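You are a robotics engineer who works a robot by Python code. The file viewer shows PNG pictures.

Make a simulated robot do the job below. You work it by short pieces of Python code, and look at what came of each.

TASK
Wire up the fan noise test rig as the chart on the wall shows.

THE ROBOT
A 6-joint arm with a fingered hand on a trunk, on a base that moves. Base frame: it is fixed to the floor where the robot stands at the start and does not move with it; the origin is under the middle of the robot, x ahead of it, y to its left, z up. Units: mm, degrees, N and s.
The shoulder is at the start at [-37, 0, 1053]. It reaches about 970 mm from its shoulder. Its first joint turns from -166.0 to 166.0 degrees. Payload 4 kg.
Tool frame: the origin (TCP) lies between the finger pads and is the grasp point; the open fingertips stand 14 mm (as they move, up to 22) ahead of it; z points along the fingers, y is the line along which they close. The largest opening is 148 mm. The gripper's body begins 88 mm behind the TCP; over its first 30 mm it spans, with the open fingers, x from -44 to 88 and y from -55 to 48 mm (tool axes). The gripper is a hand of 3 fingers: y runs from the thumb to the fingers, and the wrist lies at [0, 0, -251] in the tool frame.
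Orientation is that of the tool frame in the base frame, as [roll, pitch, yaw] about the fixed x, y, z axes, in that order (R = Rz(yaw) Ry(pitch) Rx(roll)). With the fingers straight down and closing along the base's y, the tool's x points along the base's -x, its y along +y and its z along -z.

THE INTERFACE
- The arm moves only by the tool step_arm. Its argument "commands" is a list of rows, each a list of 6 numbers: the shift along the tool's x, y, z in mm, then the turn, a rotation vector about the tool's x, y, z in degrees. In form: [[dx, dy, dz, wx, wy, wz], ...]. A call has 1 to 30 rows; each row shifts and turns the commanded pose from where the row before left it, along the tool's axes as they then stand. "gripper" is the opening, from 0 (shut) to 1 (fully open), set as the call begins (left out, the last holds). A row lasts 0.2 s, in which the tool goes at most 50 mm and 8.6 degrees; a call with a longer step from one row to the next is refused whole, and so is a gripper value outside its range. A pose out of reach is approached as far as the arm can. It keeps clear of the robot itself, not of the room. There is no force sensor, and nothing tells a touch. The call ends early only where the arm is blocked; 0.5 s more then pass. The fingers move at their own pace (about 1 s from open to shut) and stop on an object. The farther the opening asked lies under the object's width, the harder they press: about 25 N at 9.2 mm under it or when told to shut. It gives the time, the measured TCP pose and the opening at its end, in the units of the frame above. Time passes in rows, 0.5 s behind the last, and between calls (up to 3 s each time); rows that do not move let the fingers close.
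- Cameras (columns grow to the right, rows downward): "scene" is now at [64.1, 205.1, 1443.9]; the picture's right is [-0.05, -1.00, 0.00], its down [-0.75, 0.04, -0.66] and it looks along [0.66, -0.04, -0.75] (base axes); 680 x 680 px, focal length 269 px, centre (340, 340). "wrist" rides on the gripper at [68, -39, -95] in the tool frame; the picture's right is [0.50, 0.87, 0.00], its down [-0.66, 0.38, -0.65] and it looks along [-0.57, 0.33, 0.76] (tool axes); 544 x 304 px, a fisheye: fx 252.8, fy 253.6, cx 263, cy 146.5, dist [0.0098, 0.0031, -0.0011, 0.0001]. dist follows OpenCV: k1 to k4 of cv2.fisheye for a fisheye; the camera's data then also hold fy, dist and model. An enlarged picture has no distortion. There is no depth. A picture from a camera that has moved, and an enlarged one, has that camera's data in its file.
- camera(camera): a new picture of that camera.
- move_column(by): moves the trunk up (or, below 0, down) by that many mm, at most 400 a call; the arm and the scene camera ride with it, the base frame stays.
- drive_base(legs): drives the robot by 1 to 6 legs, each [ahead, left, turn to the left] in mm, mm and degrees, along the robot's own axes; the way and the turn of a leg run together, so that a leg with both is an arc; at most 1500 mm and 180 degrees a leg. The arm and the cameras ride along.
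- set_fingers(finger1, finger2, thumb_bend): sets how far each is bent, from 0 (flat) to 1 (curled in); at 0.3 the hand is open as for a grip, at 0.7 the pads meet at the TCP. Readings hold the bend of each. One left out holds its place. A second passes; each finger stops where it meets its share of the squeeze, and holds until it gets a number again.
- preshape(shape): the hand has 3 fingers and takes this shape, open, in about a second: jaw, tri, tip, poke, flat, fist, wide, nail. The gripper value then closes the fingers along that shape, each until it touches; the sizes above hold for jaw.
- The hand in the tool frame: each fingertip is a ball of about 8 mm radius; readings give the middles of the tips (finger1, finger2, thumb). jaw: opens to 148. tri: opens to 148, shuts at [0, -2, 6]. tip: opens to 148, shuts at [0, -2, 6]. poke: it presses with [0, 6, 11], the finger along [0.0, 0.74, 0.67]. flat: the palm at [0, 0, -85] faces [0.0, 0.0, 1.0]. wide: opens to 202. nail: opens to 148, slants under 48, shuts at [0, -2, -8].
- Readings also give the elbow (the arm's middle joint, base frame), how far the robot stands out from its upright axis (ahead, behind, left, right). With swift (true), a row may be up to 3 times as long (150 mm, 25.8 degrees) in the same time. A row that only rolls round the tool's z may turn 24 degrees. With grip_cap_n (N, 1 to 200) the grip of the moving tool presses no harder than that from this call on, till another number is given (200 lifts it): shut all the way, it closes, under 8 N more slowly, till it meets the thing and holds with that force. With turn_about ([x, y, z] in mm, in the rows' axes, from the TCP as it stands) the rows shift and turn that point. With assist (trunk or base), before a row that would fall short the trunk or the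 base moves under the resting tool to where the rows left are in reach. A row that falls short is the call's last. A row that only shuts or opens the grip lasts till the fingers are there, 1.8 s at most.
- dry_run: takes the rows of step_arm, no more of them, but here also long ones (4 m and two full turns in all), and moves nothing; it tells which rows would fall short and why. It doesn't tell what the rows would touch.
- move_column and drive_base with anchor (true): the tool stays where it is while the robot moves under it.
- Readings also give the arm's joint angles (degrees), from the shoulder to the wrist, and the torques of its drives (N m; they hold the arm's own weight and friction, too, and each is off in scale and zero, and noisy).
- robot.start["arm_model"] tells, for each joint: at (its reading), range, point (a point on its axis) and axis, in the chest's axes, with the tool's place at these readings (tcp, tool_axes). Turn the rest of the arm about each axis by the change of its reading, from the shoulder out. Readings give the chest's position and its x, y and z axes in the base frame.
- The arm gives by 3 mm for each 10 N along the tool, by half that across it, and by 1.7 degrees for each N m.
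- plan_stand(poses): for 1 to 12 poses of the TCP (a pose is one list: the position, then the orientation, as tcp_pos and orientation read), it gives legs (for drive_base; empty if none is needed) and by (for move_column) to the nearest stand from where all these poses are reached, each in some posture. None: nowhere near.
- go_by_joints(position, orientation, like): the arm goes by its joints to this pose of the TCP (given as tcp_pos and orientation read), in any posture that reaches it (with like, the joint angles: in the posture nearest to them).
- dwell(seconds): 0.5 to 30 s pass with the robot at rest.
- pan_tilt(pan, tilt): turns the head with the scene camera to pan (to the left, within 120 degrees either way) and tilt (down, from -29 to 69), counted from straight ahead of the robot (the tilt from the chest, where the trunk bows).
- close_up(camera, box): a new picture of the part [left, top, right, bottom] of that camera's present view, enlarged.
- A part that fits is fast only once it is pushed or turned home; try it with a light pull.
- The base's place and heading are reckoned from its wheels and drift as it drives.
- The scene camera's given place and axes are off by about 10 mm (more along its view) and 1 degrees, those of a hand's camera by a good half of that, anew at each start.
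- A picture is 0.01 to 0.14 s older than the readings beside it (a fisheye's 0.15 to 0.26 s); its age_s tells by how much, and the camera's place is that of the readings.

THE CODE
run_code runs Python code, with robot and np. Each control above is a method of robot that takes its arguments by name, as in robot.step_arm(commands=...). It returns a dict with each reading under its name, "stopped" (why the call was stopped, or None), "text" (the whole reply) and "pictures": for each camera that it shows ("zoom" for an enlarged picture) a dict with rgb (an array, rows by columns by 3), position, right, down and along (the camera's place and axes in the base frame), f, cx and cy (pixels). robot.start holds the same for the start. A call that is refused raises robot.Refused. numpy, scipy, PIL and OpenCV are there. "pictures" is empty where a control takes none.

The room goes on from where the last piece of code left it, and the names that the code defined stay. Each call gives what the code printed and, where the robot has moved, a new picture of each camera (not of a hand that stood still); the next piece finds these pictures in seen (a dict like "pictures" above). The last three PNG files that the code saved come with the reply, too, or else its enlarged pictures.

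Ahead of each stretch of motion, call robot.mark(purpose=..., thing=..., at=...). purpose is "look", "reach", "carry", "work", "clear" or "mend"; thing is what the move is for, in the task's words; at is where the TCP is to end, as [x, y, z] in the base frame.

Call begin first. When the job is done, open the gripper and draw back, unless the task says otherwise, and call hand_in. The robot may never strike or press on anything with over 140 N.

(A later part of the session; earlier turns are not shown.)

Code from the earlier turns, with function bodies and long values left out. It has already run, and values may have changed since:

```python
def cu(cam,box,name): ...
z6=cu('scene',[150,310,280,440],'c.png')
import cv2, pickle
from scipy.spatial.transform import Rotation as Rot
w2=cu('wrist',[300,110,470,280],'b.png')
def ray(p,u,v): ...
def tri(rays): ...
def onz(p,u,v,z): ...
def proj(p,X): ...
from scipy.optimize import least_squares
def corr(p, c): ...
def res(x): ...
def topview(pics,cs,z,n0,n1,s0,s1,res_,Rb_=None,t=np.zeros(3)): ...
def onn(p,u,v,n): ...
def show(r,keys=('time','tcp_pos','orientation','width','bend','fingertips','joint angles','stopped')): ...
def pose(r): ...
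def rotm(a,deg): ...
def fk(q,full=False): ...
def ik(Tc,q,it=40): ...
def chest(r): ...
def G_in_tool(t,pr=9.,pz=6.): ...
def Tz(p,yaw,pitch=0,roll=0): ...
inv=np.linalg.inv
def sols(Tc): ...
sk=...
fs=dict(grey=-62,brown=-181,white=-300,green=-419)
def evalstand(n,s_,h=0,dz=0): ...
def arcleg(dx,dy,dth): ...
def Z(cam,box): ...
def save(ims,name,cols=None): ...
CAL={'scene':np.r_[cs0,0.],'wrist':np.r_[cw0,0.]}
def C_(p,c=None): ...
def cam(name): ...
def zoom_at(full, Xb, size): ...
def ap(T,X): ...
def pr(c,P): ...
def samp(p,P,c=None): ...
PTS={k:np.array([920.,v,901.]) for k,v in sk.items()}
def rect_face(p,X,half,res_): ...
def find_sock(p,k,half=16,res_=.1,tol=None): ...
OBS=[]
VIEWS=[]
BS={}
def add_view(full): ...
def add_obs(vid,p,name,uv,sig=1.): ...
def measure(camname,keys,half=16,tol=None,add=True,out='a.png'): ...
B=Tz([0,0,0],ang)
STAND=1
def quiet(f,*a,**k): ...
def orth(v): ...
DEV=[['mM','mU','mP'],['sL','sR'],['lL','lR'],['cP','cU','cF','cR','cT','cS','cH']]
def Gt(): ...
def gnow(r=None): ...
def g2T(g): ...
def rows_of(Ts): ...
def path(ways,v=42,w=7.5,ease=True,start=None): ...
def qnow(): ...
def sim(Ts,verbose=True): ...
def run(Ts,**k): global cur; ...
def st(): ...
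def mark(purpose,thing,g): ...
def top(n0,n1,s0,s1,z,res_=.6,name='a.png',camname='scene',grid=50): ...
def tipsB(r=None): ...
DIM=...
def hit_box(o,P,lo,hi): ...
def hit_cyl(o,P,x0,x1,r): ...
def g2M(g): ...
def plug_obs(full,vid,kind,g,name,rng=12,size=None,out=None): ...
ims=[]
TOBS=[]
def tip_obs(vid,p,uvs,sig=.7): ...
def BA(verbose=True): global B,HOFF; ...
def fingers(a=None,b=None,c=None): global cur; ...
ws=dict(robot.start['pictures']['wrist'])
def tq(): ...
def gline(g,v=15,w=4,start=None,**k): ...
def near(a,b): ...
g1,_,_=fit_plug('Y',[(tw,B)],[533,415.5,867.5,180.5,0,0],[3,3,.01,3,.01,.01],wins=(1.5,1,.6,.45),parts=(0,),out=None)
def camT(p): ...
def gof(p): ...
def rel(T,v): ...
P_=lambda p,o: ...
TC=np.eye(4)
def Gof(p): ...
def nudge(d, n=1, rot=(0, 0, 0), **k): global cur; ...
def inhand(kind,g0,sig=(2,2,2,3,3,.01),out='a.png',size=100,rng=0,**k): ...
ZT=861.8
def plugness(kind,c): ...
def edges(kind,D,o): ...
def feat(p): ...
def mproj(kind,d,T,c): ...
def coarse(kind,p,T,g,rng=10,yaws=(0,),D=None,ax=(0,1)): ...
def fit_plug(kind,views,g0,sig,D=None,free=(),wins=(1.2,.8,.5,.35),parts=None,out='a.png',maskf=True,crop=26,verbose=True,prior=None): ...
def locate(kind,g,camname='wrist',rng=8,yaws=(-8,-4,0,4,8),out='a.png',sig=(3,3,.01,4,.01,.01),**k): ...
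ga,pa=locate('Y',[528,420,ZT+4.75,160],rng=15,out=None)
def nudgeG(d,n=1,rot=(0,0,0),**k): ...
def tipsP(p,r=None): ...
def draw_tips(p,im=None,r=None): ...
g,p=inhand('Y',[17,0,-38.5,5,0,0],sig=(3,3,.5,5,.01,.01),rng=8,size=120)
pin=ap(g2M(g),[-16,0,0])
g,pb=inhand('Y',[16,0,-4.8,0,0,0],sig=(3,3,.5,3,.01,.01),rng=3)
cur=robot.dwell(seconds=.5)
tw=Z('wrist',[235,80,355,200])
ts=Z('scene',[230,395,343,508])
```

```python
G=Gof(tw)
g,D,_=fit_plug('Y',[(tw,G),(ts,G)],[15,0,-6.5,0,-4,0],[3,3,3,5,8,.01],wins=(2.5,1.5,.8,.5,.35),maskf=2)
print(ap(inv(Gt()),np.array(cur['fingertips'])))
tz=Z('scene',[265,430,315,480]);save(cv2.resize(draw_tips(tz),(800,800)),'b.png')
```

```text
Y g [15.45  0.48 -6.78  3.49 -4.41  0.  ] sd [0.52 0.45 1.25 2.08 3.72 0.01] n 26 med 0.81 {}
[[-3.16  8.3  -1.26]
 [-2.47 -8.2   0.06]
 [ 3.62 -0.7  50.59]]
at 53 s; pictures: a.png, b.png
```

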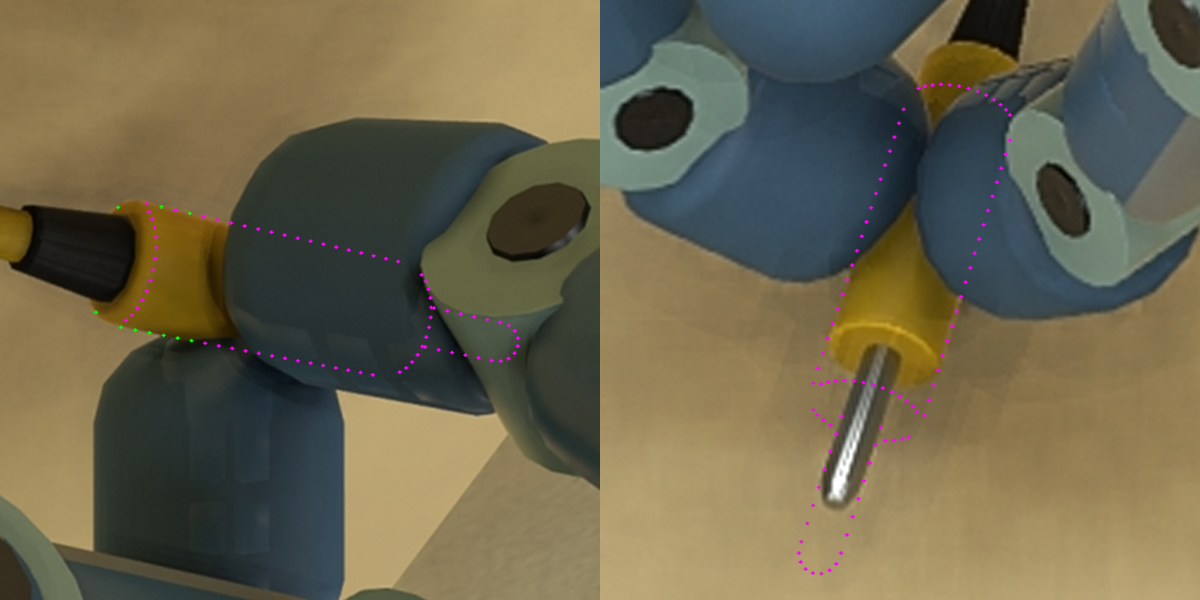

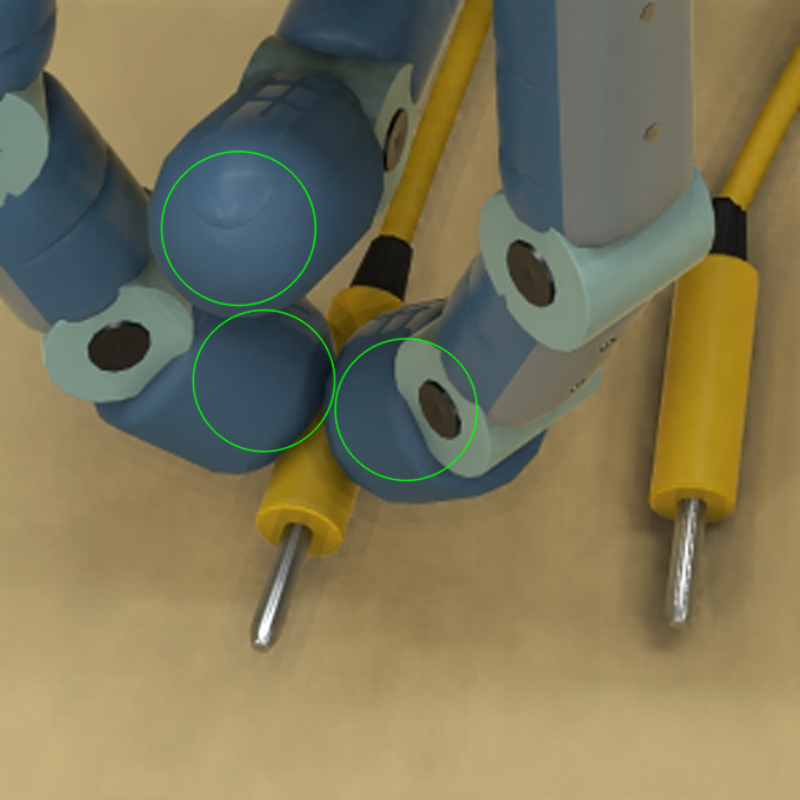

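```python
for k in DIM:DIM[k].update(Lr=7.5,r1=3.6,r2=2.5)
_edges=edges
def edges(kind,D,o):
    P,Tn,V,part=_edges(kind,D,o);L=D['L'];a0=np.arctan2(o[2],o[1]);rho=np.hypot(o[1],o[2]);P2=[];T2=[];k=(D['r1']-D['r2'])/D['Lr']
    for sg in(1,-1):
        ro=D['r1']+k*(o[0]+L);a=a0+sg*np.arccos(np.clip(ro/rho,-1,1))
        for t in np.linspace(.6,D['Lr']-.4,9):
            r=D['r1']-k*t;P2.append([-L-t,r*np.cos(a),r*np.sin(a)]);T2.append([1,k*np.cos(a),k*np.sin(a)])
    P2=np.array(P2);V2=~(hit_cyl(o,P2,-L,0,D['W']/2+.3) if kind in'YR' else hit_box(o,P2,[-L,-D['W']/2-.3,-D['H']/2-.3],[0,D['W']/2+.3,D['H']/2+.3]))
    return np.r_[P,P2],np.r_[Tn,T2],np.r_[V,V2],np.r_[part,[4]*len(P2)]
def mproj(kind,d,T,c):
    o=ap(inv(T),c['position']);P,Tn,V,part=edges(kind,d,o);uv=pr(c,ap(T,P));t=pr(c,ap(T,P+.1*Tn))-uv;tl=np.linalg.norm(t,axis=1);t/=tl[:,None]+1e-9
    sc=c['f']/((T[:3,3]-c['position'])@c['along']);nr=np.c_[-t[:,1],t[:,0]]
    cx=np.where(part==4,-d['L']-4,np.where(part%2==0,-d['L']/2,d['Lp']/2));ctr=pr(c,ap(T,np.c_[cx,0*cx,0*cx]));nr*=np.sign(((uv-ctr)*nr).sum(1))[:,None]
    return uv,nr,V&(tl>.025*sc),sc,part
def fit_plug(kind,views,g0,sig,D=None,free=(),wins=(1.2,.8,.5,.35),parts=None,out='a.png',maskf=True,crop=26,verbose=True,prior=None,shift=0):
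    parts=parts or ((0,2,4) if kind in'YRB' else (0,1,2,3,4))
    D=dict(D or DIM[kind]);g0=np.array(g0,float);nf=len(free);ns=2*(len(views)-1) if shift else 0
    x=np.r_[g0,[D[k] for k in free],np.zeros(ns)];xp=x.copy();sg=np.r_[sig,[2.]*nf,[shift]*ns]
    if prior is not None:xp[:6]=prior
    cams=[C_(p) for p,_ in views]
    def Tv(x,i):
        T=views[i][1]@g2M(x[:6])
        if ns and i:T[:3,3]+=x[4+nf+2*i]*cams[i]['right']+x[5+nf+2*i]*cams[i]['down']
        return T
    def model(x,i):
        d=dict(D);d.update(zip(free,x[6:]));return mproj(kind,d,Tv(x,i),cams[i])
    if ns:
        for i in range(1,len(views)):
            gi=coarse(kind,views[i][0],views[i][1],g0,max(3,2.5*shift),D=D,ax=(0,1));X0=ap(views[i][1],g0[:3]);du=(pr(cams[i],ap(views[i][1],gi[:3]))-pr(cams[i],X0))*((X0-cams[i]['position'])@cams[i]['along'])/cams[i]['f'];x[4+nf+2*i:6+nf+2*i]=du
    for w in wins:
        M=[]
        for i,(p,_) in enumerate(views):
            F=feat(p);uv,nr,V,sc,part=model(x,i);V=V&np.isin(part,parts);ww=max(w*sc,2.5);m=int(max(5,.5*sc*2));k=np.arange(-int(ww*2)-m,int(ww*2)+m+1)*.5;S=(uv[:,None]+k[None,:,None]*nr[:,None]-.5).astype('f4')
            f=cv2.remap(F,S[...,0],S[...,1],cv2.INTER_LINEAR,borderMode=cv2.BORDER_REPLICATE);n_=len(k);gm=np.linalg.norm(f[:,m+2:n_-m+2]-f[:,m-2:n_-m-2],axis=2)/2;kk=k[m:n_-m]
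            pn=plugness(kind,f);pi_,po=pn[:,:n_-2*m],pn[:,2*m:];br=f.sum(2);bi,bo=br[:,:n_-2*m],br[:,2*m:];pt=part[:,None]
            pol=np.where(pt==4,np.clip((bo-bi)/40,0,1)*(bi<170),np.where(kind=='K',1.,np.where(pt==0,np.clip((pi_-po)*2,0,1),np.where(pt==2,np.minimum(pi_,po)*2,1.).clip(0,1))))
            pk=np.zeros_like(gm,bool);pk[:,1:-1]=(gm[:,1:-1]>=gm[:,2:])&(gm[:,1:-1]>=gm[:,:-2])
            sco=np.where(pk&(pol>.3),np.sqrt(gm)*pol*np.exp(-.5*(kk/ww)**2),0);j=np.clip(sco.argmax(1),1,len(kk)-2);ii=np.arange(len(j))
            a,b,c=gm[ii,j-1],gm[ii,j],gm[ii,j+1];off=kk[j]+.25*np.clip((a-c)/(a-2*b+c-1e-9),-1,1);e=uv+off[:,None]*nr
            H_,W_=F.shape[:2];ok=V&(sco.max(1)>0)&(b>1.2)&(e>3).all(1)&(e[:,0]<W_-3)&(e[:,1]<H_-3)
            if maskf:
                fm=cv2.dilate(p['fing'],np.ones((int(sc*.3)*2+1,)*2));ei=np.clip(e.astype(int),0,[W_-1,H_-1]);ok&=(fm[ei[:,1],ei[:,0]]==0)
            M.append((ok,e,nr,sc,V,np.where((part==2)|(part==3),2.,1.)))
        def f_(x):return np.concatenate([(((model(x,i)[0]-e)*nr).sum(1)/ws)[ok]/np.hypot(.5,.05*sc) for i,(ok,e,nr,sc,_,ws) in enumerate(M)])
        act=[i for i in range(len(x)) if sg[i]>.02]
        for _ in range(3):
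            r=f_(x);Jm=np.zeros((len(r),len(x)))
            for i in act:Jm[:,i]=(f_(x+.01*np.eye(len(x))[i])-r)/.01
            wt=1/(1+(r/max(1.2,w*5))**2);A=(Jm.T*wt)@Jm/3+np.diag(1/sg**2);x=x-np.linalg.solve(A,(Jm.T*wt)@r/3+(x-xp)/sg**2)
    r=f_(x);sd=np.sqrt(np.diag(inv(A)));ims=[]
    for i,(p,T) in enumerate(views):
        uv,nr,V,sc,part=model(x,i);ok,e=M[i][:2];c=pr(cams[i],ap(Tv(x,i),[-12,0,0]));z=600/(2*crop*sc);Mx=np.array([[z,0,300-z*(c[0]-.5)],[0,z,300-z*(c[1]-.5)]])
        im=cv2.warpAffine(p['rgb'],Mx,(600,600),flags=cv2.INTER_CUBIC);im=(255*(im/255.)**.8).astype('u1')
        for a,v,k_,b in zip(uv,V,ok,e):
            if v:cv2.circle(im,tuple(int(t) for t in ((a-c)*z+300)*16),20,(0,255,0) if k_ and np.linalg.norm(a-b)<max(1,.2*sc) else (255,0,255),-1,cv2.LINE_AA,4)
        ims.append(im)
    if out:save(ims,out,cols=min(3,len(ims)))
    D.update(zip(free,x[6:]));D['cov']=inv(A)[:6,:6]
    if verbose:print(kind,'g',x[:6],'sd',sd[:6],'n',len(r),'med',np.median(np.abs(r)).round(2),{k:round(float(D[k]),2) for k in free},x[6+nf:] if ns else '')
    return x[:6],D,ims
_,D,i1=fit_plug('Y',[(pa,B)],ga,[3,3,.01,3,.01,.01],free=('L','W','r1','r2'),out=None)
_,D,i2=fit_plug('Y',[(pb,Gof(pb))],[16.1,.8,-5.07,.5,0,0],[3,3,.01,3,.01,.01],free=('L','W','r1','r2'),out=None)
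DIM['Y'].update(r1=D['r1'],r2=D['r2'])
g,D,i3=fit_plug('Y',[(tw,G),(ts,G)],[15.4,0.4,-6.5,3,-4,0],[3,3,3,5,8,.01],wins=(2,1.2,.8,.5,.35),shift=2.,out=None)
save(i1+i2+i3,'a.png',cols=2)
```

```text
Y g [515.74 424.84 866.55 159.8    0.     0.  ] sd [0.05 0.05 0.01 0.13 0.01 0.01] n 75 med 0.15 {'L': 27.44, 'W': 9.9, 'r1': 3.46, 'r2': 2.57} 
Y g [16.07  0.8  -5.07  0.42  0.    0.  ] sd [0.07 0.04 0.01 0.11 0.01 0.01] n 81 med 0.27 {'L': 28.3, 'W': 10.0, 'r1': 3.43, 'r2': 2.53} 
Y g [13.82  0.99 -4.68  4.55 -9.15  0.  ] sd [0.45 0.43 0.6  0.3  0.54 0.01] n 95 med 0.55 {} [ 0.93 -2.49]
at 53 s; pictures: a.png
```

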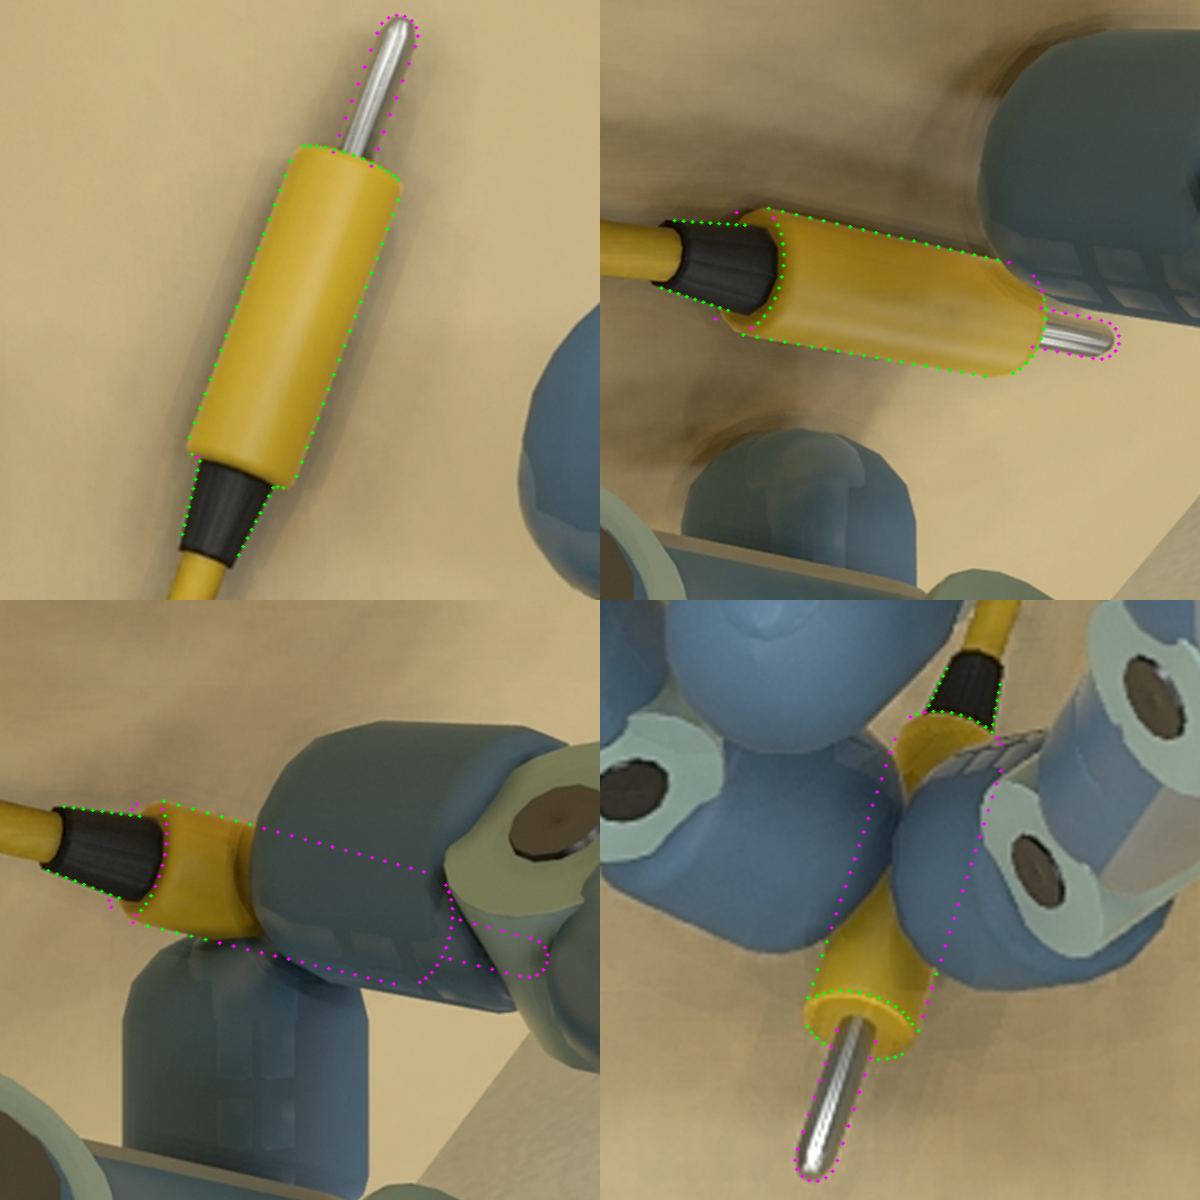

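```python
DIM['Y'].update(L=28.,r1=3.45,r2=2.53,Lp=13.8)
GP=g.copy()
def G_for(kind,gp,key,gap,dz=0,ds=0,pitch=0):
    # hand pose that puts the pin tip 'gap' before the socket
    S=PTS[key]+[-gap,ds,dz];P=Tz(S,0,pitch)@Tz([-DIM[kind]['Lp'],0,0],0);M=g2M(gp)
    if kind in'YR':M=g2M([*gp[:5],0])
    T=P@inv(M);e=Rot.from_matrix(T[:3,:3]).as_euler('xyz',degrees=True);return np.r_[T[:3,3],e[2],e[1],e[0]]
gi=G_for('Y',GP,'mM',28);print(gi,PTS['mM'])
mark('carry','yellow plug to METER MIC',gi)
Ts=path([[590,425,935,135],[720,390,950,60],[825,338,922,8,6,0],gi],v=35,w=8);ok,Q=sim(Ts)
if ok:run(Ts)
```

```text
[865.28 332.44 908.17  -4.61   9.13  -0.73] [920.01 332.33 901.35]
sim ok True n 23 end [-22.  38.  53. -10.  69.  28.   0.] min [ -36.   12.   53.  -10.   47. -136.    0.] max [-22.  38.  97.  16.  71.  28.   0.] min|J6| 47.0 maxstep [ 1.  6. 10.  4.  6. 10.]
t 57.8 G [866.76 333.34 908.04  -4.66   9.2   -0.61] q [-21.8  38.2  52.3 -10.1  69.2  28.1] tips [[-10.3, -2.9, -5.9], [3.9, 11.2, 2.2], [0.6, 28.3, -39.8]] [0.8, 0.73, 1.0]
at 58 s; pictures: scene, wrist
```

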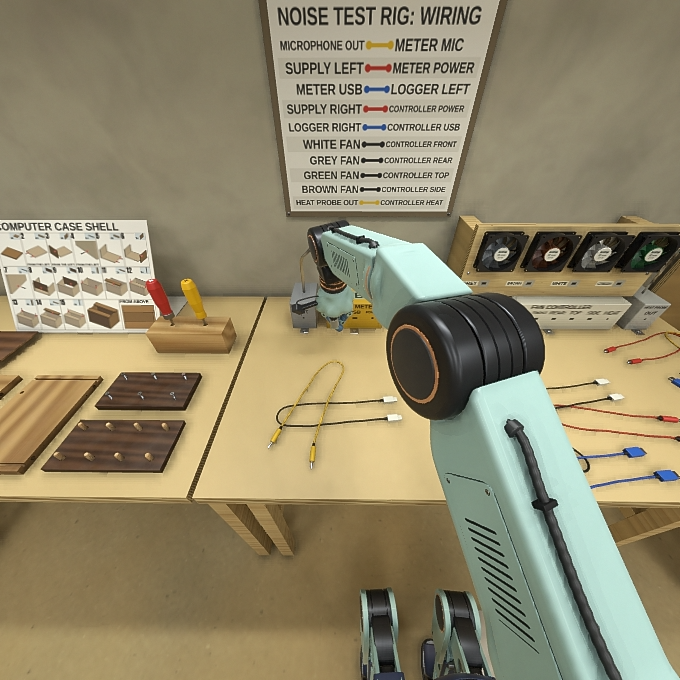

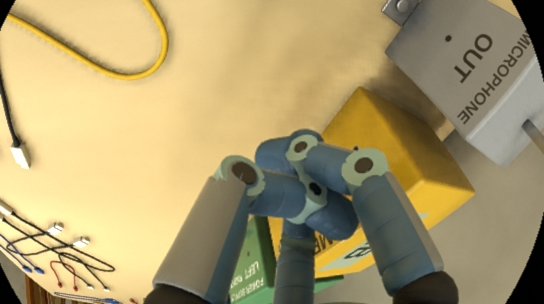

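```python
f=measure('wrist',['mic'],half=10,out='a.png')
vw=len(VIEWS)-1
f=measure('scene',list(PTS),half=10,out=None);vs=len(VIEWS)-1
DIM['K'].update(L=21.,W=13.,H=9.)
ims=[];GK={}
for k,g in dict(K1a=[674,205,ZT+4.5,-87],K1b=[629,201,ZT+4.5,-86]).items():
    g1,p=locate('K',g,'scene',out=None,free=('L','W','H','Lp','Wp'),wins=(1.5,1,.6,.4));ims.append(p['im']);GK[k]=(g1,p)
g1,p=locate('K',GK['K1a'][0],'wrist',out=None,free=('L','W','H','Lp','Wp'),wins=(1.5,1,.6,.4));ims.append(p['im']);pk=p;gk=g1
save(ims,'b.png')
```

```text
mic [ 0.   -0.83  1.69] [4.5 4.3] 15 150
mic [ 0.   -0.3  -0.11] [4.4 4.1] 15 775
mU [ 0.   -0.37 -0.09] [13.5  5.7] 75 770
mP [-0.   -0.37 -0.07] [6.7 6.7] 34 774
cR [-0.   -0.63  0.05] [11.6  6.1] 69 977
cT [ 0.   -0.69 -0.04] [11.6  6.2] 69 1008
cS [ 0.   -0.67  0.  ] [11.6  6.3] 70 1041
cH [ 0.   -0.73  0.  ] [4.8 4.7] 17 1076
probe [-0.   -0.72  0.06] [4.6 4.4] 16 1151
grey [ 0.   -0.49 -0.09] [11.4  6.1] 67 840
brown [-0.   -0.58  0.  ] [11.5  6.1] 67 902
white [ 0.   -0.61  0.04] [11.3  6. ] 66 974
green [-0.   -0.63  0.05] [11.3  5.9] 65 1055
Traceback (most recent call last):
  File "code47", line 4, in <module>
    f=measure('scene',list(PTS),half=10,out=None);vs=len(VIEWS)-1
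  File "code18", line 57, in measure
    f,im=find_sock(p,k,half,tol=tol);ims.append(cv2.resize(im,(200,200),interpolation=cv2.INTER_AREA))
         ~~~~~~~~~^^^^^^^^^^^^^^^^^^
  File "code18", line 40, in find_sock
    if .55<ar/AREA[KIND[k]]<1.6 and fill>.65 and d<(tol or half) and st[i,0]>0 and st[i,1]>0 and st[i,0]+st[i,2]<len(g) and st[i,1]+st[i,3]<len(g):
                   ~~~~^^^
KeyError: 'Y1a'
at 58 s; pictures: a.png
```

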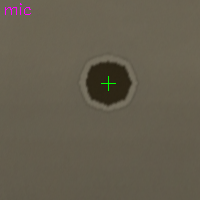

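```python
SOCK=list(sk)+list(fs)
ws0=dict(ws);T_=TC;ws0.update(position=T_[:3,3],right=T_[:3,0],down=T_[:3,1],along=T_[:3,2])
F1=[((457,142.6),(438,84.5),(71.6,41.5,6.3)),((436,143),(366,116),(19,10.2,-7.8)),((428,143),(374,104),(27.9,16.2,5.7)),((417,145),(360,109),(21.7,12.4,5.9)),((403,147),(347,114),(16,9.2,5.8)),((384,152),(329,121),(8.6,4.6,5.8)),((365,162),(301,142),(-9.5,-5.4,-6.3))]
TH=[((124,142),(129,80),(0,-82.6,6)),((152,143),(212,112),(0,-22.2,-1.9)),((166,145),(226,116),(0,-16.3,-1.8)),((175,146),(236,123),(0,-20.5,6)),((191,150),(235,115),(0,-13.8,5.6)),((242,172),(315,188),(0,28.2,-39.5))]
def caps(c,w,lst,phi):
    cc=corr(ws0,c);er=np.array([np.cos(phi),np.sin(phi),0]);et=np.array([-er[1],er[0],0]);et*=np.sign(et@cc['position']);out=[]
    for a,b,t in lst:
        row=[]
        for uv in(a,b):
            o,d=ray(cc,*uv);X=o+d*(w-o@et)/(d@et);row.append([X@er,X[2]])
        out.append(row+[[np.array(t)@er,t[2]]])
    return np.array(out)
def f(x):
    c=np.r_[x[:3],CAL['wrist'][3:6]];w,rb,zb,L1,L2,L3=x[3:9];r=[]
    for lst,phi in((F1,np.radians(30)),([TH[i] for i in(0,1,2,4,5)],np.radians(-90))):
        A=caps(c,w,lst,phi);r+=list((np.linalg.norm(A[:,0]-[rb,zb],axis=1)-L1)/.4)+list((np.linalg.norm(A[:,0]-A[:,1],axis=1)-L2)/.5)+list((np.linalg.norm(A[:,2]-A[:,1],axis=1)-L3)/.8)
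    return np.r_[r,(w-9)/.7,(x[:3]-CAL['wrist'][:3])/5,(rb-38)/5,(zb+92)/8]
s=least_squares(f,[*CAL['wrist'][:3],9,38,-92,48,30,17],loss='soft_l1');print(s.x,np.sqrt(np.diag(inv(s.jac.T@s.jac))),np.sqrt((s.fun**2).mean()))
c=np.r_[s.x[:3],CAL['wrist'][3:6]]
for lst,phi in((F1,np.radians(30)),(TH,np.radians(-90))):
    for A in caps(c,s.x[3],lst,phi):print(A.ravel(),'slant',np.degrees(np.arctan2(A[1,0]-A[2,0],A[2,1]-A[1,1])).round(),np.linalg.norm(A[2]-A[1]).round(1))
```

```text
[-11.9   -1.56  -8.23   9.01  38.09 -88.39  49.61  33.56  22.89] [0.34 0.69 1.84 0.69 1.19 4.53 4.46 0.61 0.7 ] 0.7562436528962209
[ 66.77 -48.33  78.01 -16.72  82.76   6.3 ] slant -12.0 23.5
[ 60.09 -44.56  42.09 -16.16  21.55  -7.8 ] slant 68.0 22.2
[ 57.56 -43.06  47.95 -10.93  32.26   5.7 ] slant 43.0 22.9
[ 53.65 -41.8   41.29 -10.12  24.99   5.9 ] slant 45.0 22.9
[ 48.77 -39.99  35.02  -9.6   18.46   5.8 ] slant 47.0 22.6
[ 41.68 -38.54  26.25  -8.93   9.75   5.8 ] slant 48.0 22.1
[ 33.83 -39.37  11.33 -14.6  -10.93  -6.3 ] slant 70.0 23.8
[ 67.11 -47.1   79.31 -16.2   82.6    6.  ] slant -8.0 22.4
[ 59.01 -42.89  42.71 -13.7   22.2   -1.9 ] slant 60.0 23.7
[ 54.59 -41.33  36.48 -12.23  16.3   -1.8 ] slant 63.0 22.7
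[ 51.72 -40.19  31.61 -14.    20.5    6.  ] slant 29.0 22.9
[ 46.25 -39.1   32.56  -8.66  13.8    5.6 ] slant 53.0 23.6
[ 27.16 -39.98  -6.17 -33.89 -28.2  -39.5 ] slant 104.0 22.7
at 58 s; pictures: none, as the robot has not moved
```

```python
WPRI=np.array([-11.9,-1.56,-8.2]);WSD=np.array([.5,.7,1.5])
TOBS[:]=[o for o in TOBS if VIEWS[o['v']]['cam']=='scene']
for o in TOBS:o['sig']=2.5
def BA(verbose=True):
    global B
    pn=[k for k in PTS if any(o['name']==k for o in OBS)];st=sorted(BS)
    Rv=np.array([orth(v) for v in VIEWS]);Pv=np.array([v['position'] for v in VIEWS]);isw=np.array([v['cam']=='wrist' for v in VIEWS]);sv=np.array([st.index(v['stand']) for v in VIEWS])
    ov=np.array([o['v'] for o in OBS]);op=np.array([pn.index(o['name']) for o in OBS]);oxy=np.array([o['xy'] for o in OBS]);osg=np.array([o['sig'] for o in OBS])
    low=[i for i,k in enumerate(pn) if k in sk];fan=[i for i,k in enumerate(pn) if k in fs];oth=[i for i,k in enumerate(pn) if k not in fs and k not in sk];Pp=np.array([PTS[k] for k in pn]);kp=[i for i in oth if pn[i][0]=='K']
    def un(x):
        a=14;b=a+4*len(st);c=b+3*len(pn);return x[:14].reshape(2,7),x[a:b].reshape(-1,4),x[b:c].reshape(-1,3),x[c:].reshape(-1,6)
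    def f(x,raw=False):
        cal,bs,P,vn=un(x);c=cal[isw.astype(int)]
        R=Rv@Rot.from_rotvec(np.radians(c[:,3:6]+vn[:,3:])).as_matrix();O=Pv+np.einsum('nij,nj->ni',Rv,c[:,:3])+vn[:,:3]
        b=bs[sv[ov]];th=np.radians(b[:,3]);p=P[op]
        X=np.c_[np.cos(th)*p[:,0]-np.sin(th)*p[:,1],np.sin(th)*p[:,0]+np.cos(th)*p[:,1],p[:,2]]+b[:,:3]
        q=np.einsum('nji,nj->ni',R[ov],X-O[ov]);e=(q[:,:2]/q[:,2:]*(1+c[ov,6:7]/100)-oxy)
        dist=np.linalg.norm(q,axis=1)[:,None];e=e*q[:,2:]**2/dist
        if raw:return e
        r=[(e/(osg[:,None]*np.hypot(.06,dist*2e-4))).ravel(),cal[0]/[10,10,15,1,1,1,.1],(cal[1]-np.r_[WPRI,0,0,0,0])/np.r_[WSD,.6,.6,.6,.1],(vn/[.8,.8,.8,.08,.08,.08]).ravel(),
           (P[low,0]-920)/.1,(P[low,2]-P[low,2].mean())/.05,(P[fan,0]-P[fan,0].mean())/.05,(P[fan,2]-P[fan,2].mean())/.05,[(P[pn.index('lL'),1]-13)/.01],bs[:,2]/.5,(P[oth]-Pp[oth]).ravel()/100]
        if kp:r.append((P[kp,2]-P[kp,2].mean())/.2)
        for d in DEV:r.append([(P[pn.index(a),1]-P[pn.index(b_),1]-50)/.05 for a,b_ in zip(d,d[1:])])
        return np.concatenate(r)
    x0=np.r_[CAL['scene'],CAL['wrist'],np.ravel([BS[k] for k in st]),Pp.ravel(),np.ravel([v.get('n',np.zeros(6)) for v in VIEWS])]
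    s=least_squares(f,x0,loss='soft_l1',f_scale=2.,max_nfev=60,x_scale='jac')
    cal,bs,P,vn=un(s.x);CAL['scene'],CAL['wrist']=cal[0].copy(),cal[1].copy()
    for k,b in zip(st,bs):BS[k]=b.copy()
    for k,p in zip(pn,P):PTS[k]=p.copy()
    for v,n in zip(VIEWS,vn):v['n']=n.copy()
    B=Tz(BS[STAND][:3],BS[STAND][3]);e=f(s.x,True)
    if verbose:
        sd=np.sqrt(np.diag(np.linalg.pinv(s.jac.T@s.jac)))
        print('scene',cal[0],sd[:7]);print('wrist',cal[1],sd[7:14]);print('B',bs[st.index(STAND)],sd[14+4*st.index(STAND):][:4]);i=np.abs(e).max(1).argmax()
        print('rms',np.sqrt((e**2).mean()).round(3),'max',e[i],OBS[i]['name'],OBS[i]['v'],'vn',np.sqrt((vn**2).mean(0)),'last',vn[-1],'zsock',P[low,2].mean().round(2),{pn[i]:P[i] for i in oth})
    return s
f=quiet(measure,'scene',SOCK,half=10,out=None);vs=len(VIEWS)-1
BA()
DIM['K'].update(L=21.,W=13.,H=9.);ims=[];GK={}
for k,g in dict(K1a=[674,205,ZT+4.5,-87],K1b=[629,201,ZT+4.5,-86]).items():
    g1,p=locate('K',g,'scene',out=None,free=('L','W','H','Lp','Wp'),wins=(1.5,1,.6,.4));ims.append(p['im']);GK[k]=(g1,p)
g1,p=locate('K',GK['K1a'][0],'wrist',out=None,free=('L','W','H','Lp','Wp'),wins=(1.5,1,.6,.4));ims.append(p['im']);pk=p;gk=g1
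save(ims,'b.png')
```

```text
scene [ 8.96  7.34  6.74 -0.27 -0.62 -0.4   0.  ] [1.3  2.14 2.04 0.13 0.13 0.12 0.1 ]
wrist [-11.86  -1.59  -8.45  -0.17   0.13   0.49   0.  ] [0.49 0.66 1.15 0.11 0.11 0.16 0.09]
B [ 1.26 -4.93  0.04 19.44] [1.04 2.12 0.47 0.17]
rms 0.035 max [0.11 0.11] cH 1 vn [0.1  0.36 0.07 0.01 0.02 0.02] last [ 0.    0.15 -0.06 -0.   -0.01  0.  ] zsock 900.68 {'Y1a': array([545.64, 416.77, 869.25])}
K g [668.37 204.76 866.3  -85.54   0.     0.  ] sd [0.07 0.09 0.01 0.25 0.01 0.01] n 127 med 0.41 {'L': 21.58, 'W': 13.99, 'H': 7.49, 'Lp': 8.16, 'Wp': 9.75} 
K g [622.59 201.25 866.3  -85.64   0.     0.  ] sd [0.07 0.09 0.01 0.23 0.01 0.01] n 126 med 0.39 {'L': 21.63, 'W': 13.97, 'H': 7.5, 'Lp': 8.17, 'Wp': 9.72} 
K g [661.81 197.43 866.3  -81.65   0.     0.  ] sd [0.69 0.27 0.01 0.73 0.01 0.01] n 26 med 0.98 {'L': 22.43, 'W': 12.24, 'H': 8.74, 'Lp': 8.0, 'Wp': 10.78}
at 58 s; pictures: b.png
```

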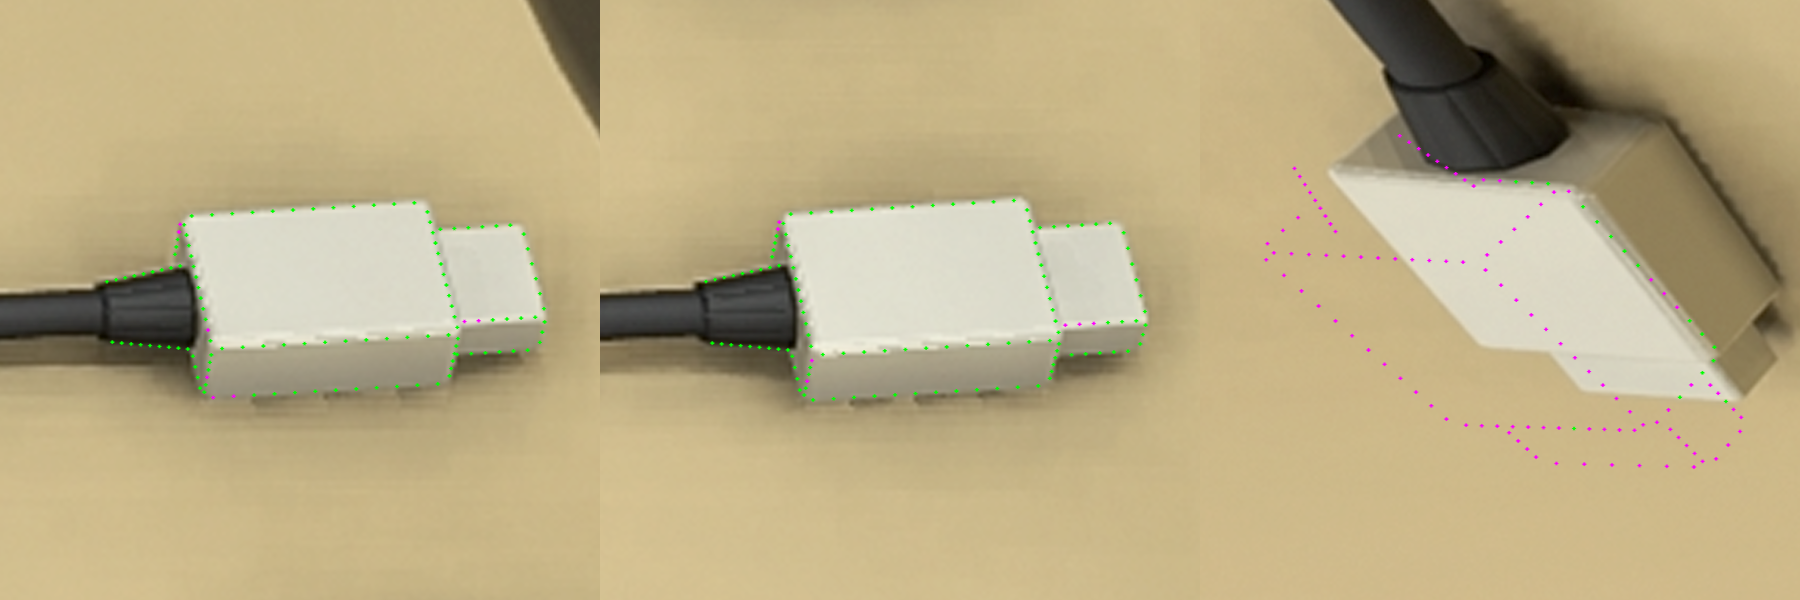

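```python
DIM['K'].update(L=21.8,W=14.,H=7.8,Lp=8.1,Wp=9.8,Hp=5.)
def score(kind,p,T,g,D=None):
    uv,nr,V,sc,part=mproj(kind,D or DIM[kind],T@g2M(g),C_(p));F=feat(p);S=lambda o:cv2.remap(F,*(uv[V]+o*nr[V]-.5).astype('f4').T[:,None],1)[0]
    return np.sqrt(np.linalg.norm(S(.35*sc)-S(-.35*sc),axis=1)).mean()
def grid(kind,p,T,g,**rg):
    import itertools
    ks=list(rg);best=(-1,None)
    for vals in itertools.product(*rg.values()):
        g1=np.array(g,float)
        for k,v in zip(ks,vals):g1[['x','y','z','yaw','pitch','roll'].index(k)]+=v
        s_=score(kind,p,T,g1)
        if s_>best[0]:best=(s_,g1)
    return best[1]
g0=GK['K1a'][0];g1=grid('K',pk,B,g0,z=np.arange(-8,6,.6),y=np.arange(-4,4.1,.7));print(g1)
g2,D,ims=fit_plug('K',[(pk,B)],g1,[.01,3,3,2,.01,.01],free=('H','W'),out=None)
PTS['K1a']=ap(g2M(g2),[-11,0,0]);add_obs(vw,pk,'K1a',pr(C_(pk),ap(B,PTS['K1a'])),3.)
p=GK['K1a'][1];g3,D,i2=fit_plug('K',[(p,B)],g0,[3,3,.01,2,.01,.01],out=None);add_obs(vs,p,'K1a',pr(C_(p),ap(B@g2M(g3),[-11,0,0])),2.)
# first stand pictures of the same plug
B0=Tz(BS[0][:3],BS[0][3]);z6['cam']='scene'
for p,vid in((z6,0),(w2,1)):
    g4=grid('K',p,B0,g3,x=np.arange(-7,7,.8),y=np.arange(-7,7,.8));g4,D,i3=fit_plug('K',[(p,B0)],g4,[3,3,.01,2,.01,.01],out=None);i2+=i3
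    add_obs(vid,p,'K1a',pr(C_(p),ap(B0@g2M(g4),[-11,0,0])),2.5)
save(ims+i2,'b.png',cols=2)
s=BA()
```

```text
[668.37 208.46 866.7  -85.54   0.     0.  ]
K g [668.37 210.02 867.09 -86.44   0.     0.  ] sd [0.01 0.09 0.05 0.15 0.01 0.01] n 112 med 0.61 {'H': 7.92, 'W': 14.07} 
K g [668.37 204.7  866.3  -85.45   0.     0.  ] sd [0.07 0.06 0.01 0.25 0.01 0.01] n 126 med 0.42 {} 
K g [668.01 205.26 866.3  -85.41   0.     0.  ] sd [0.13 0.08 0.01 0.41 0.01 0.01] n 115 med 0.47 {} 
K g [666.41 202.52 866.3  -86.19   0.     0.  ] sd [0.35 0.34 0.01 1.29 0.01 0.01] n 114 med 0.74 {} 
scene [ 9.62  9.87  5.61 -0.12 -0.75 -0.52  0.01] [1.23 1.92 1.82 0.12 0.11 0.1  0.1 ]
wrist [-11.77  -1.74  -8.85  -0.24   0.26   0.25   0.01] [0.49 0.66 1.14 0.11 0.1  0.13 0.09]
B [ 1.48 -6.82 -0.01 19.62] [1.04 1.81 0.47 0.15]
rms 0.054 max [0.1  0.37] K1a 8 vn [0.11 0.41 0.06 0.01 0.04 0.06] last [-0.01  0.13 -0.05  0.02  0.01 -0.  ] zsock 901.73 {'Y1a': array([547.23, 417.59, 866.06]), 'K1a': array([667.91, 216.02, 866.07])}
at 58 s; pictures: b.png
```

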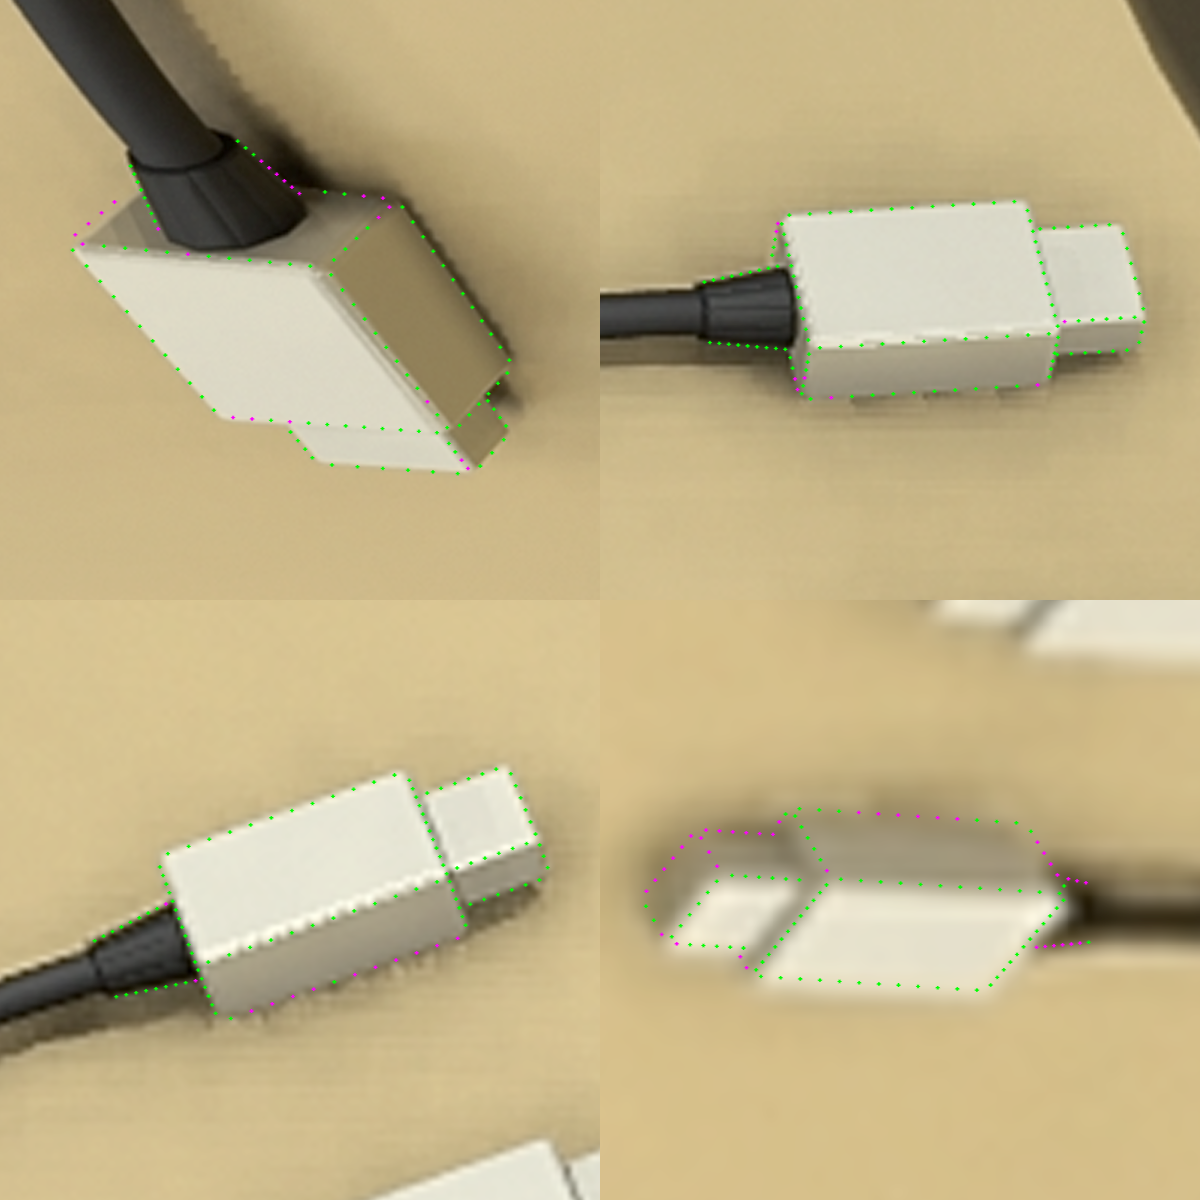

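```python
ZT=861.7
tv=top(480,820,300,520,ZT+5,res_=.5,name='b.png')
g,p=locate('Y',[575,455,ZT+5,160],'scene',rng=20,yaws=(-12,-8,-4,0,4,8,12))
_,D,_=fit_plug('Y',[(pb,Gof(pb))],[16.1,.8,-5.07,.5,0,0],[3,3,3,3,.01,.01],out=None)
```

```text
px->n=820-0.5*y, s=520-0.5*x
Y g [567.59 454.56 866.7  158.95   0.     0.  ] sd [0.09 0.1  0.01 0.27 0.01 0.01] n 87 med 1.08 {} 
Y g [14.36  1.59 -5.01  0.64  0.    0.  ] sd [0.25 0.16 0.21 0.11 0.01 0.01] n 80 med 0.44 {}
at 58 s; pictures: b.png, a.png
```

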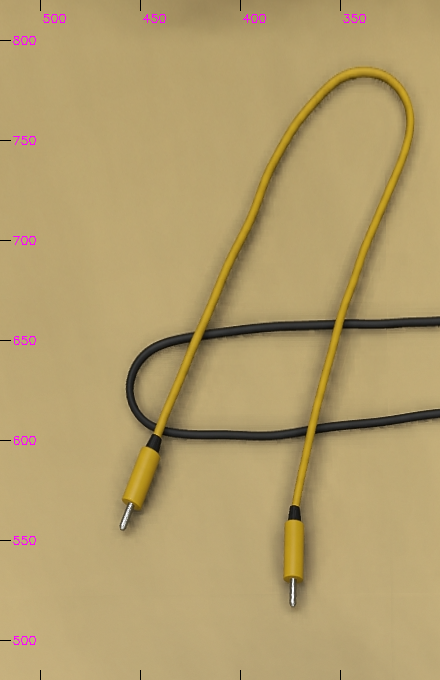

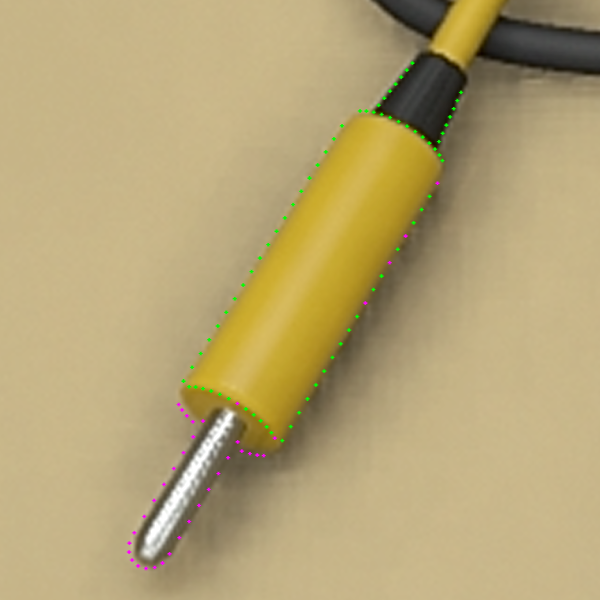

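```python
gp=g.copy();tgt=ap(g2M(gp),[-17,0,0])
mark('mend','yellow cable, first plug',[tgt[0],tgt[1],870,159])
fingers(.63,None,.63)
Ts=path([[800,345,935,25],[650,420,935,120],[tgt[0],tgt[1],890,159,0,0]],v=45,w=8.4);ok,Q=sim(Ts)
if ok:
    run(Ts,grip_cap_n=6)
    g,p=inhand('Y',[17,0,-23.5,0,0,0],sig=(3,3,3,3,3,.01),rng=5,parts=(0,2,4))
```

```text
t 59.1 G [866.88 334.02 908.23  -4.72   9.    -0.61] q [-21.9  38.1  52.5 -10.2  69.   28.1] tips [[17.8, 9.7, 6.6], [-18.7, 11.5, 5.6], [-0.6, 28.0, -41.4]] [0.63, 0.63, 1.0]
tips in G [[2.4, 17.8, 0.2], [3.7, -18.7, 1.8], [3.1, -0.6, 51.6]]
sim ok True n 21 end [ -35.   24.   86.   10.   72. -129.    0.] min [ -35.   15.   53.  -11.   45. -129.    0.] max [-21.  38.  91.  17.  72.  28.   0.] min|J6| 45.0 maxstep [ 2.  6. 11.  4.  8. 11.]
t 63.6 G [582.66 449.32 890.29 159.18   0.1    0.  ] q [ -34.9   23.8   85.7   10.1   72.4 -128.7] tips [[17.5, 10.1, 5.7], [-18.7, 11.5, 5.6], [0.6, 27.1, -39.0]] [0.63, 0.63, 0.99]
Y g [ 17.67   1.49 -26.02   2.42  -1.56   0.  ] sd [0.37 0.21 0.33 0.26 0.38 0.01] n 84 med 0.63 {}
at 64 s; pictures: scene, wrist, a.png
```

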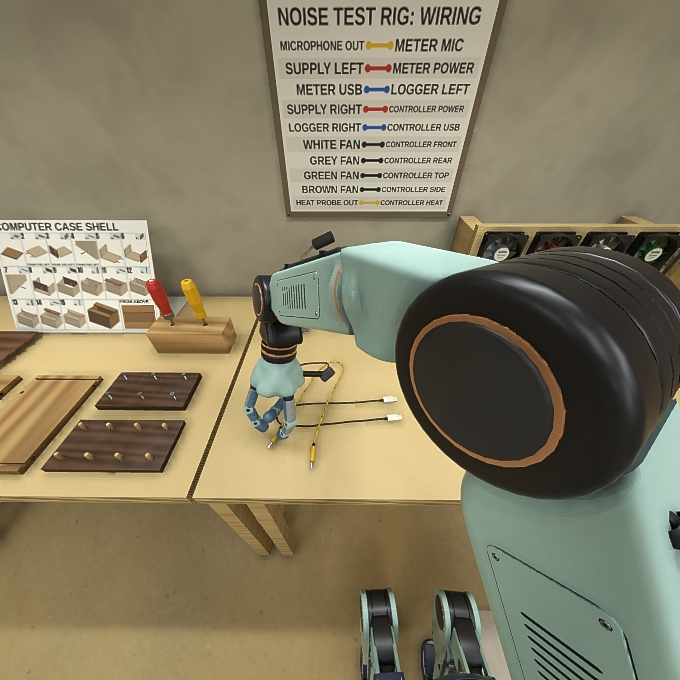

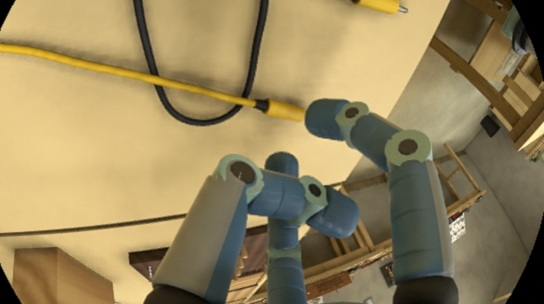

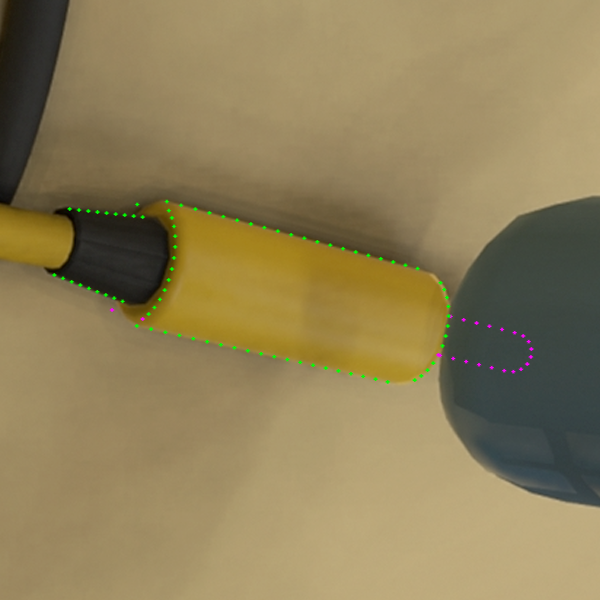

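```python
nudgeG([0.5,0.8,-21.2],2);tq()
g,p=inhand('Y',[17,0.7,-4.8,0.5,0,0],sig=(3,3,3,3,.5,.01),rng=3,out=None)
for i in range(3):
    nudge([0,0,-1.2]);tq()
    g,p=inhand('Y',g+[0,0,1.2,0,0,0],sig=(3,3,3,3,.5,.01))
    if cur['joint torques'][5]<0.05 or cur['joint torques'][4]<0.0:break
```

```text
t 64.5 G [581.82 448.16 870.09 159.08   0.1    0.  ] q [ -34.5   25.    87.4   10.3   69.6 -129.5] tips [[17.5, 10.1, 5.7], [-18.7, 11.5, 5.6], [0.0, 28.0, -38.1]] [0.63, 0.63, 1.0]
tq [ -1.98 -19.28  -6.35   0.25   0.19   0.07]
Y g [15.04 -0.8  -4.87  0.14  0.3   0.  ] sd [0.43 0.27 0.32 0.41 0.44 0.01] n 51 med 0.25 {} 
t 65.2 G [581.79 448.06 869.57 159.08   0.2   -0.1 ] q [ -34.5   25.    87.5   10.3   69.5 -129.5] tips [[17.5, 10.1, 5.7], [-18.7, 11.5, 5.6], [0.0, 28.0, -38.1]] [0.63, 0.63, 1.0]
tq [ -1.94 -18.02  -6.48   0.22   0.18   0.05]
Y g [15.15 -1.24 -3.62 -0.18  0.62  0.  ] sd [0.35 0.21 0.25 0.34 0.37 0.01] n 55 med 0.36 {} 
t 65.9 G [582.93 448.31 868.   158.98  -0.    -0.1 ] q [ -34.4   25.2   87.1   10.3   69.8 -129.5] tips [[17.5, 10.1, 5.7], [-18.7, 11.5, 5.6], [0.0, 28.0, -38.1]] [0.63, 0.63, 1.0]
tq [ -1.26 -16.13  -5.76  -0.15  -0.1    0.05]
Y g [15.28 -1.07 -3.83 -0.25  0.76  0.  ] sd [0.34 0.2  0.25 0.33 0.36 0.01] n 55 med 0.2 {}
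at 66 s; pictures: scene, wrist, a.png
```

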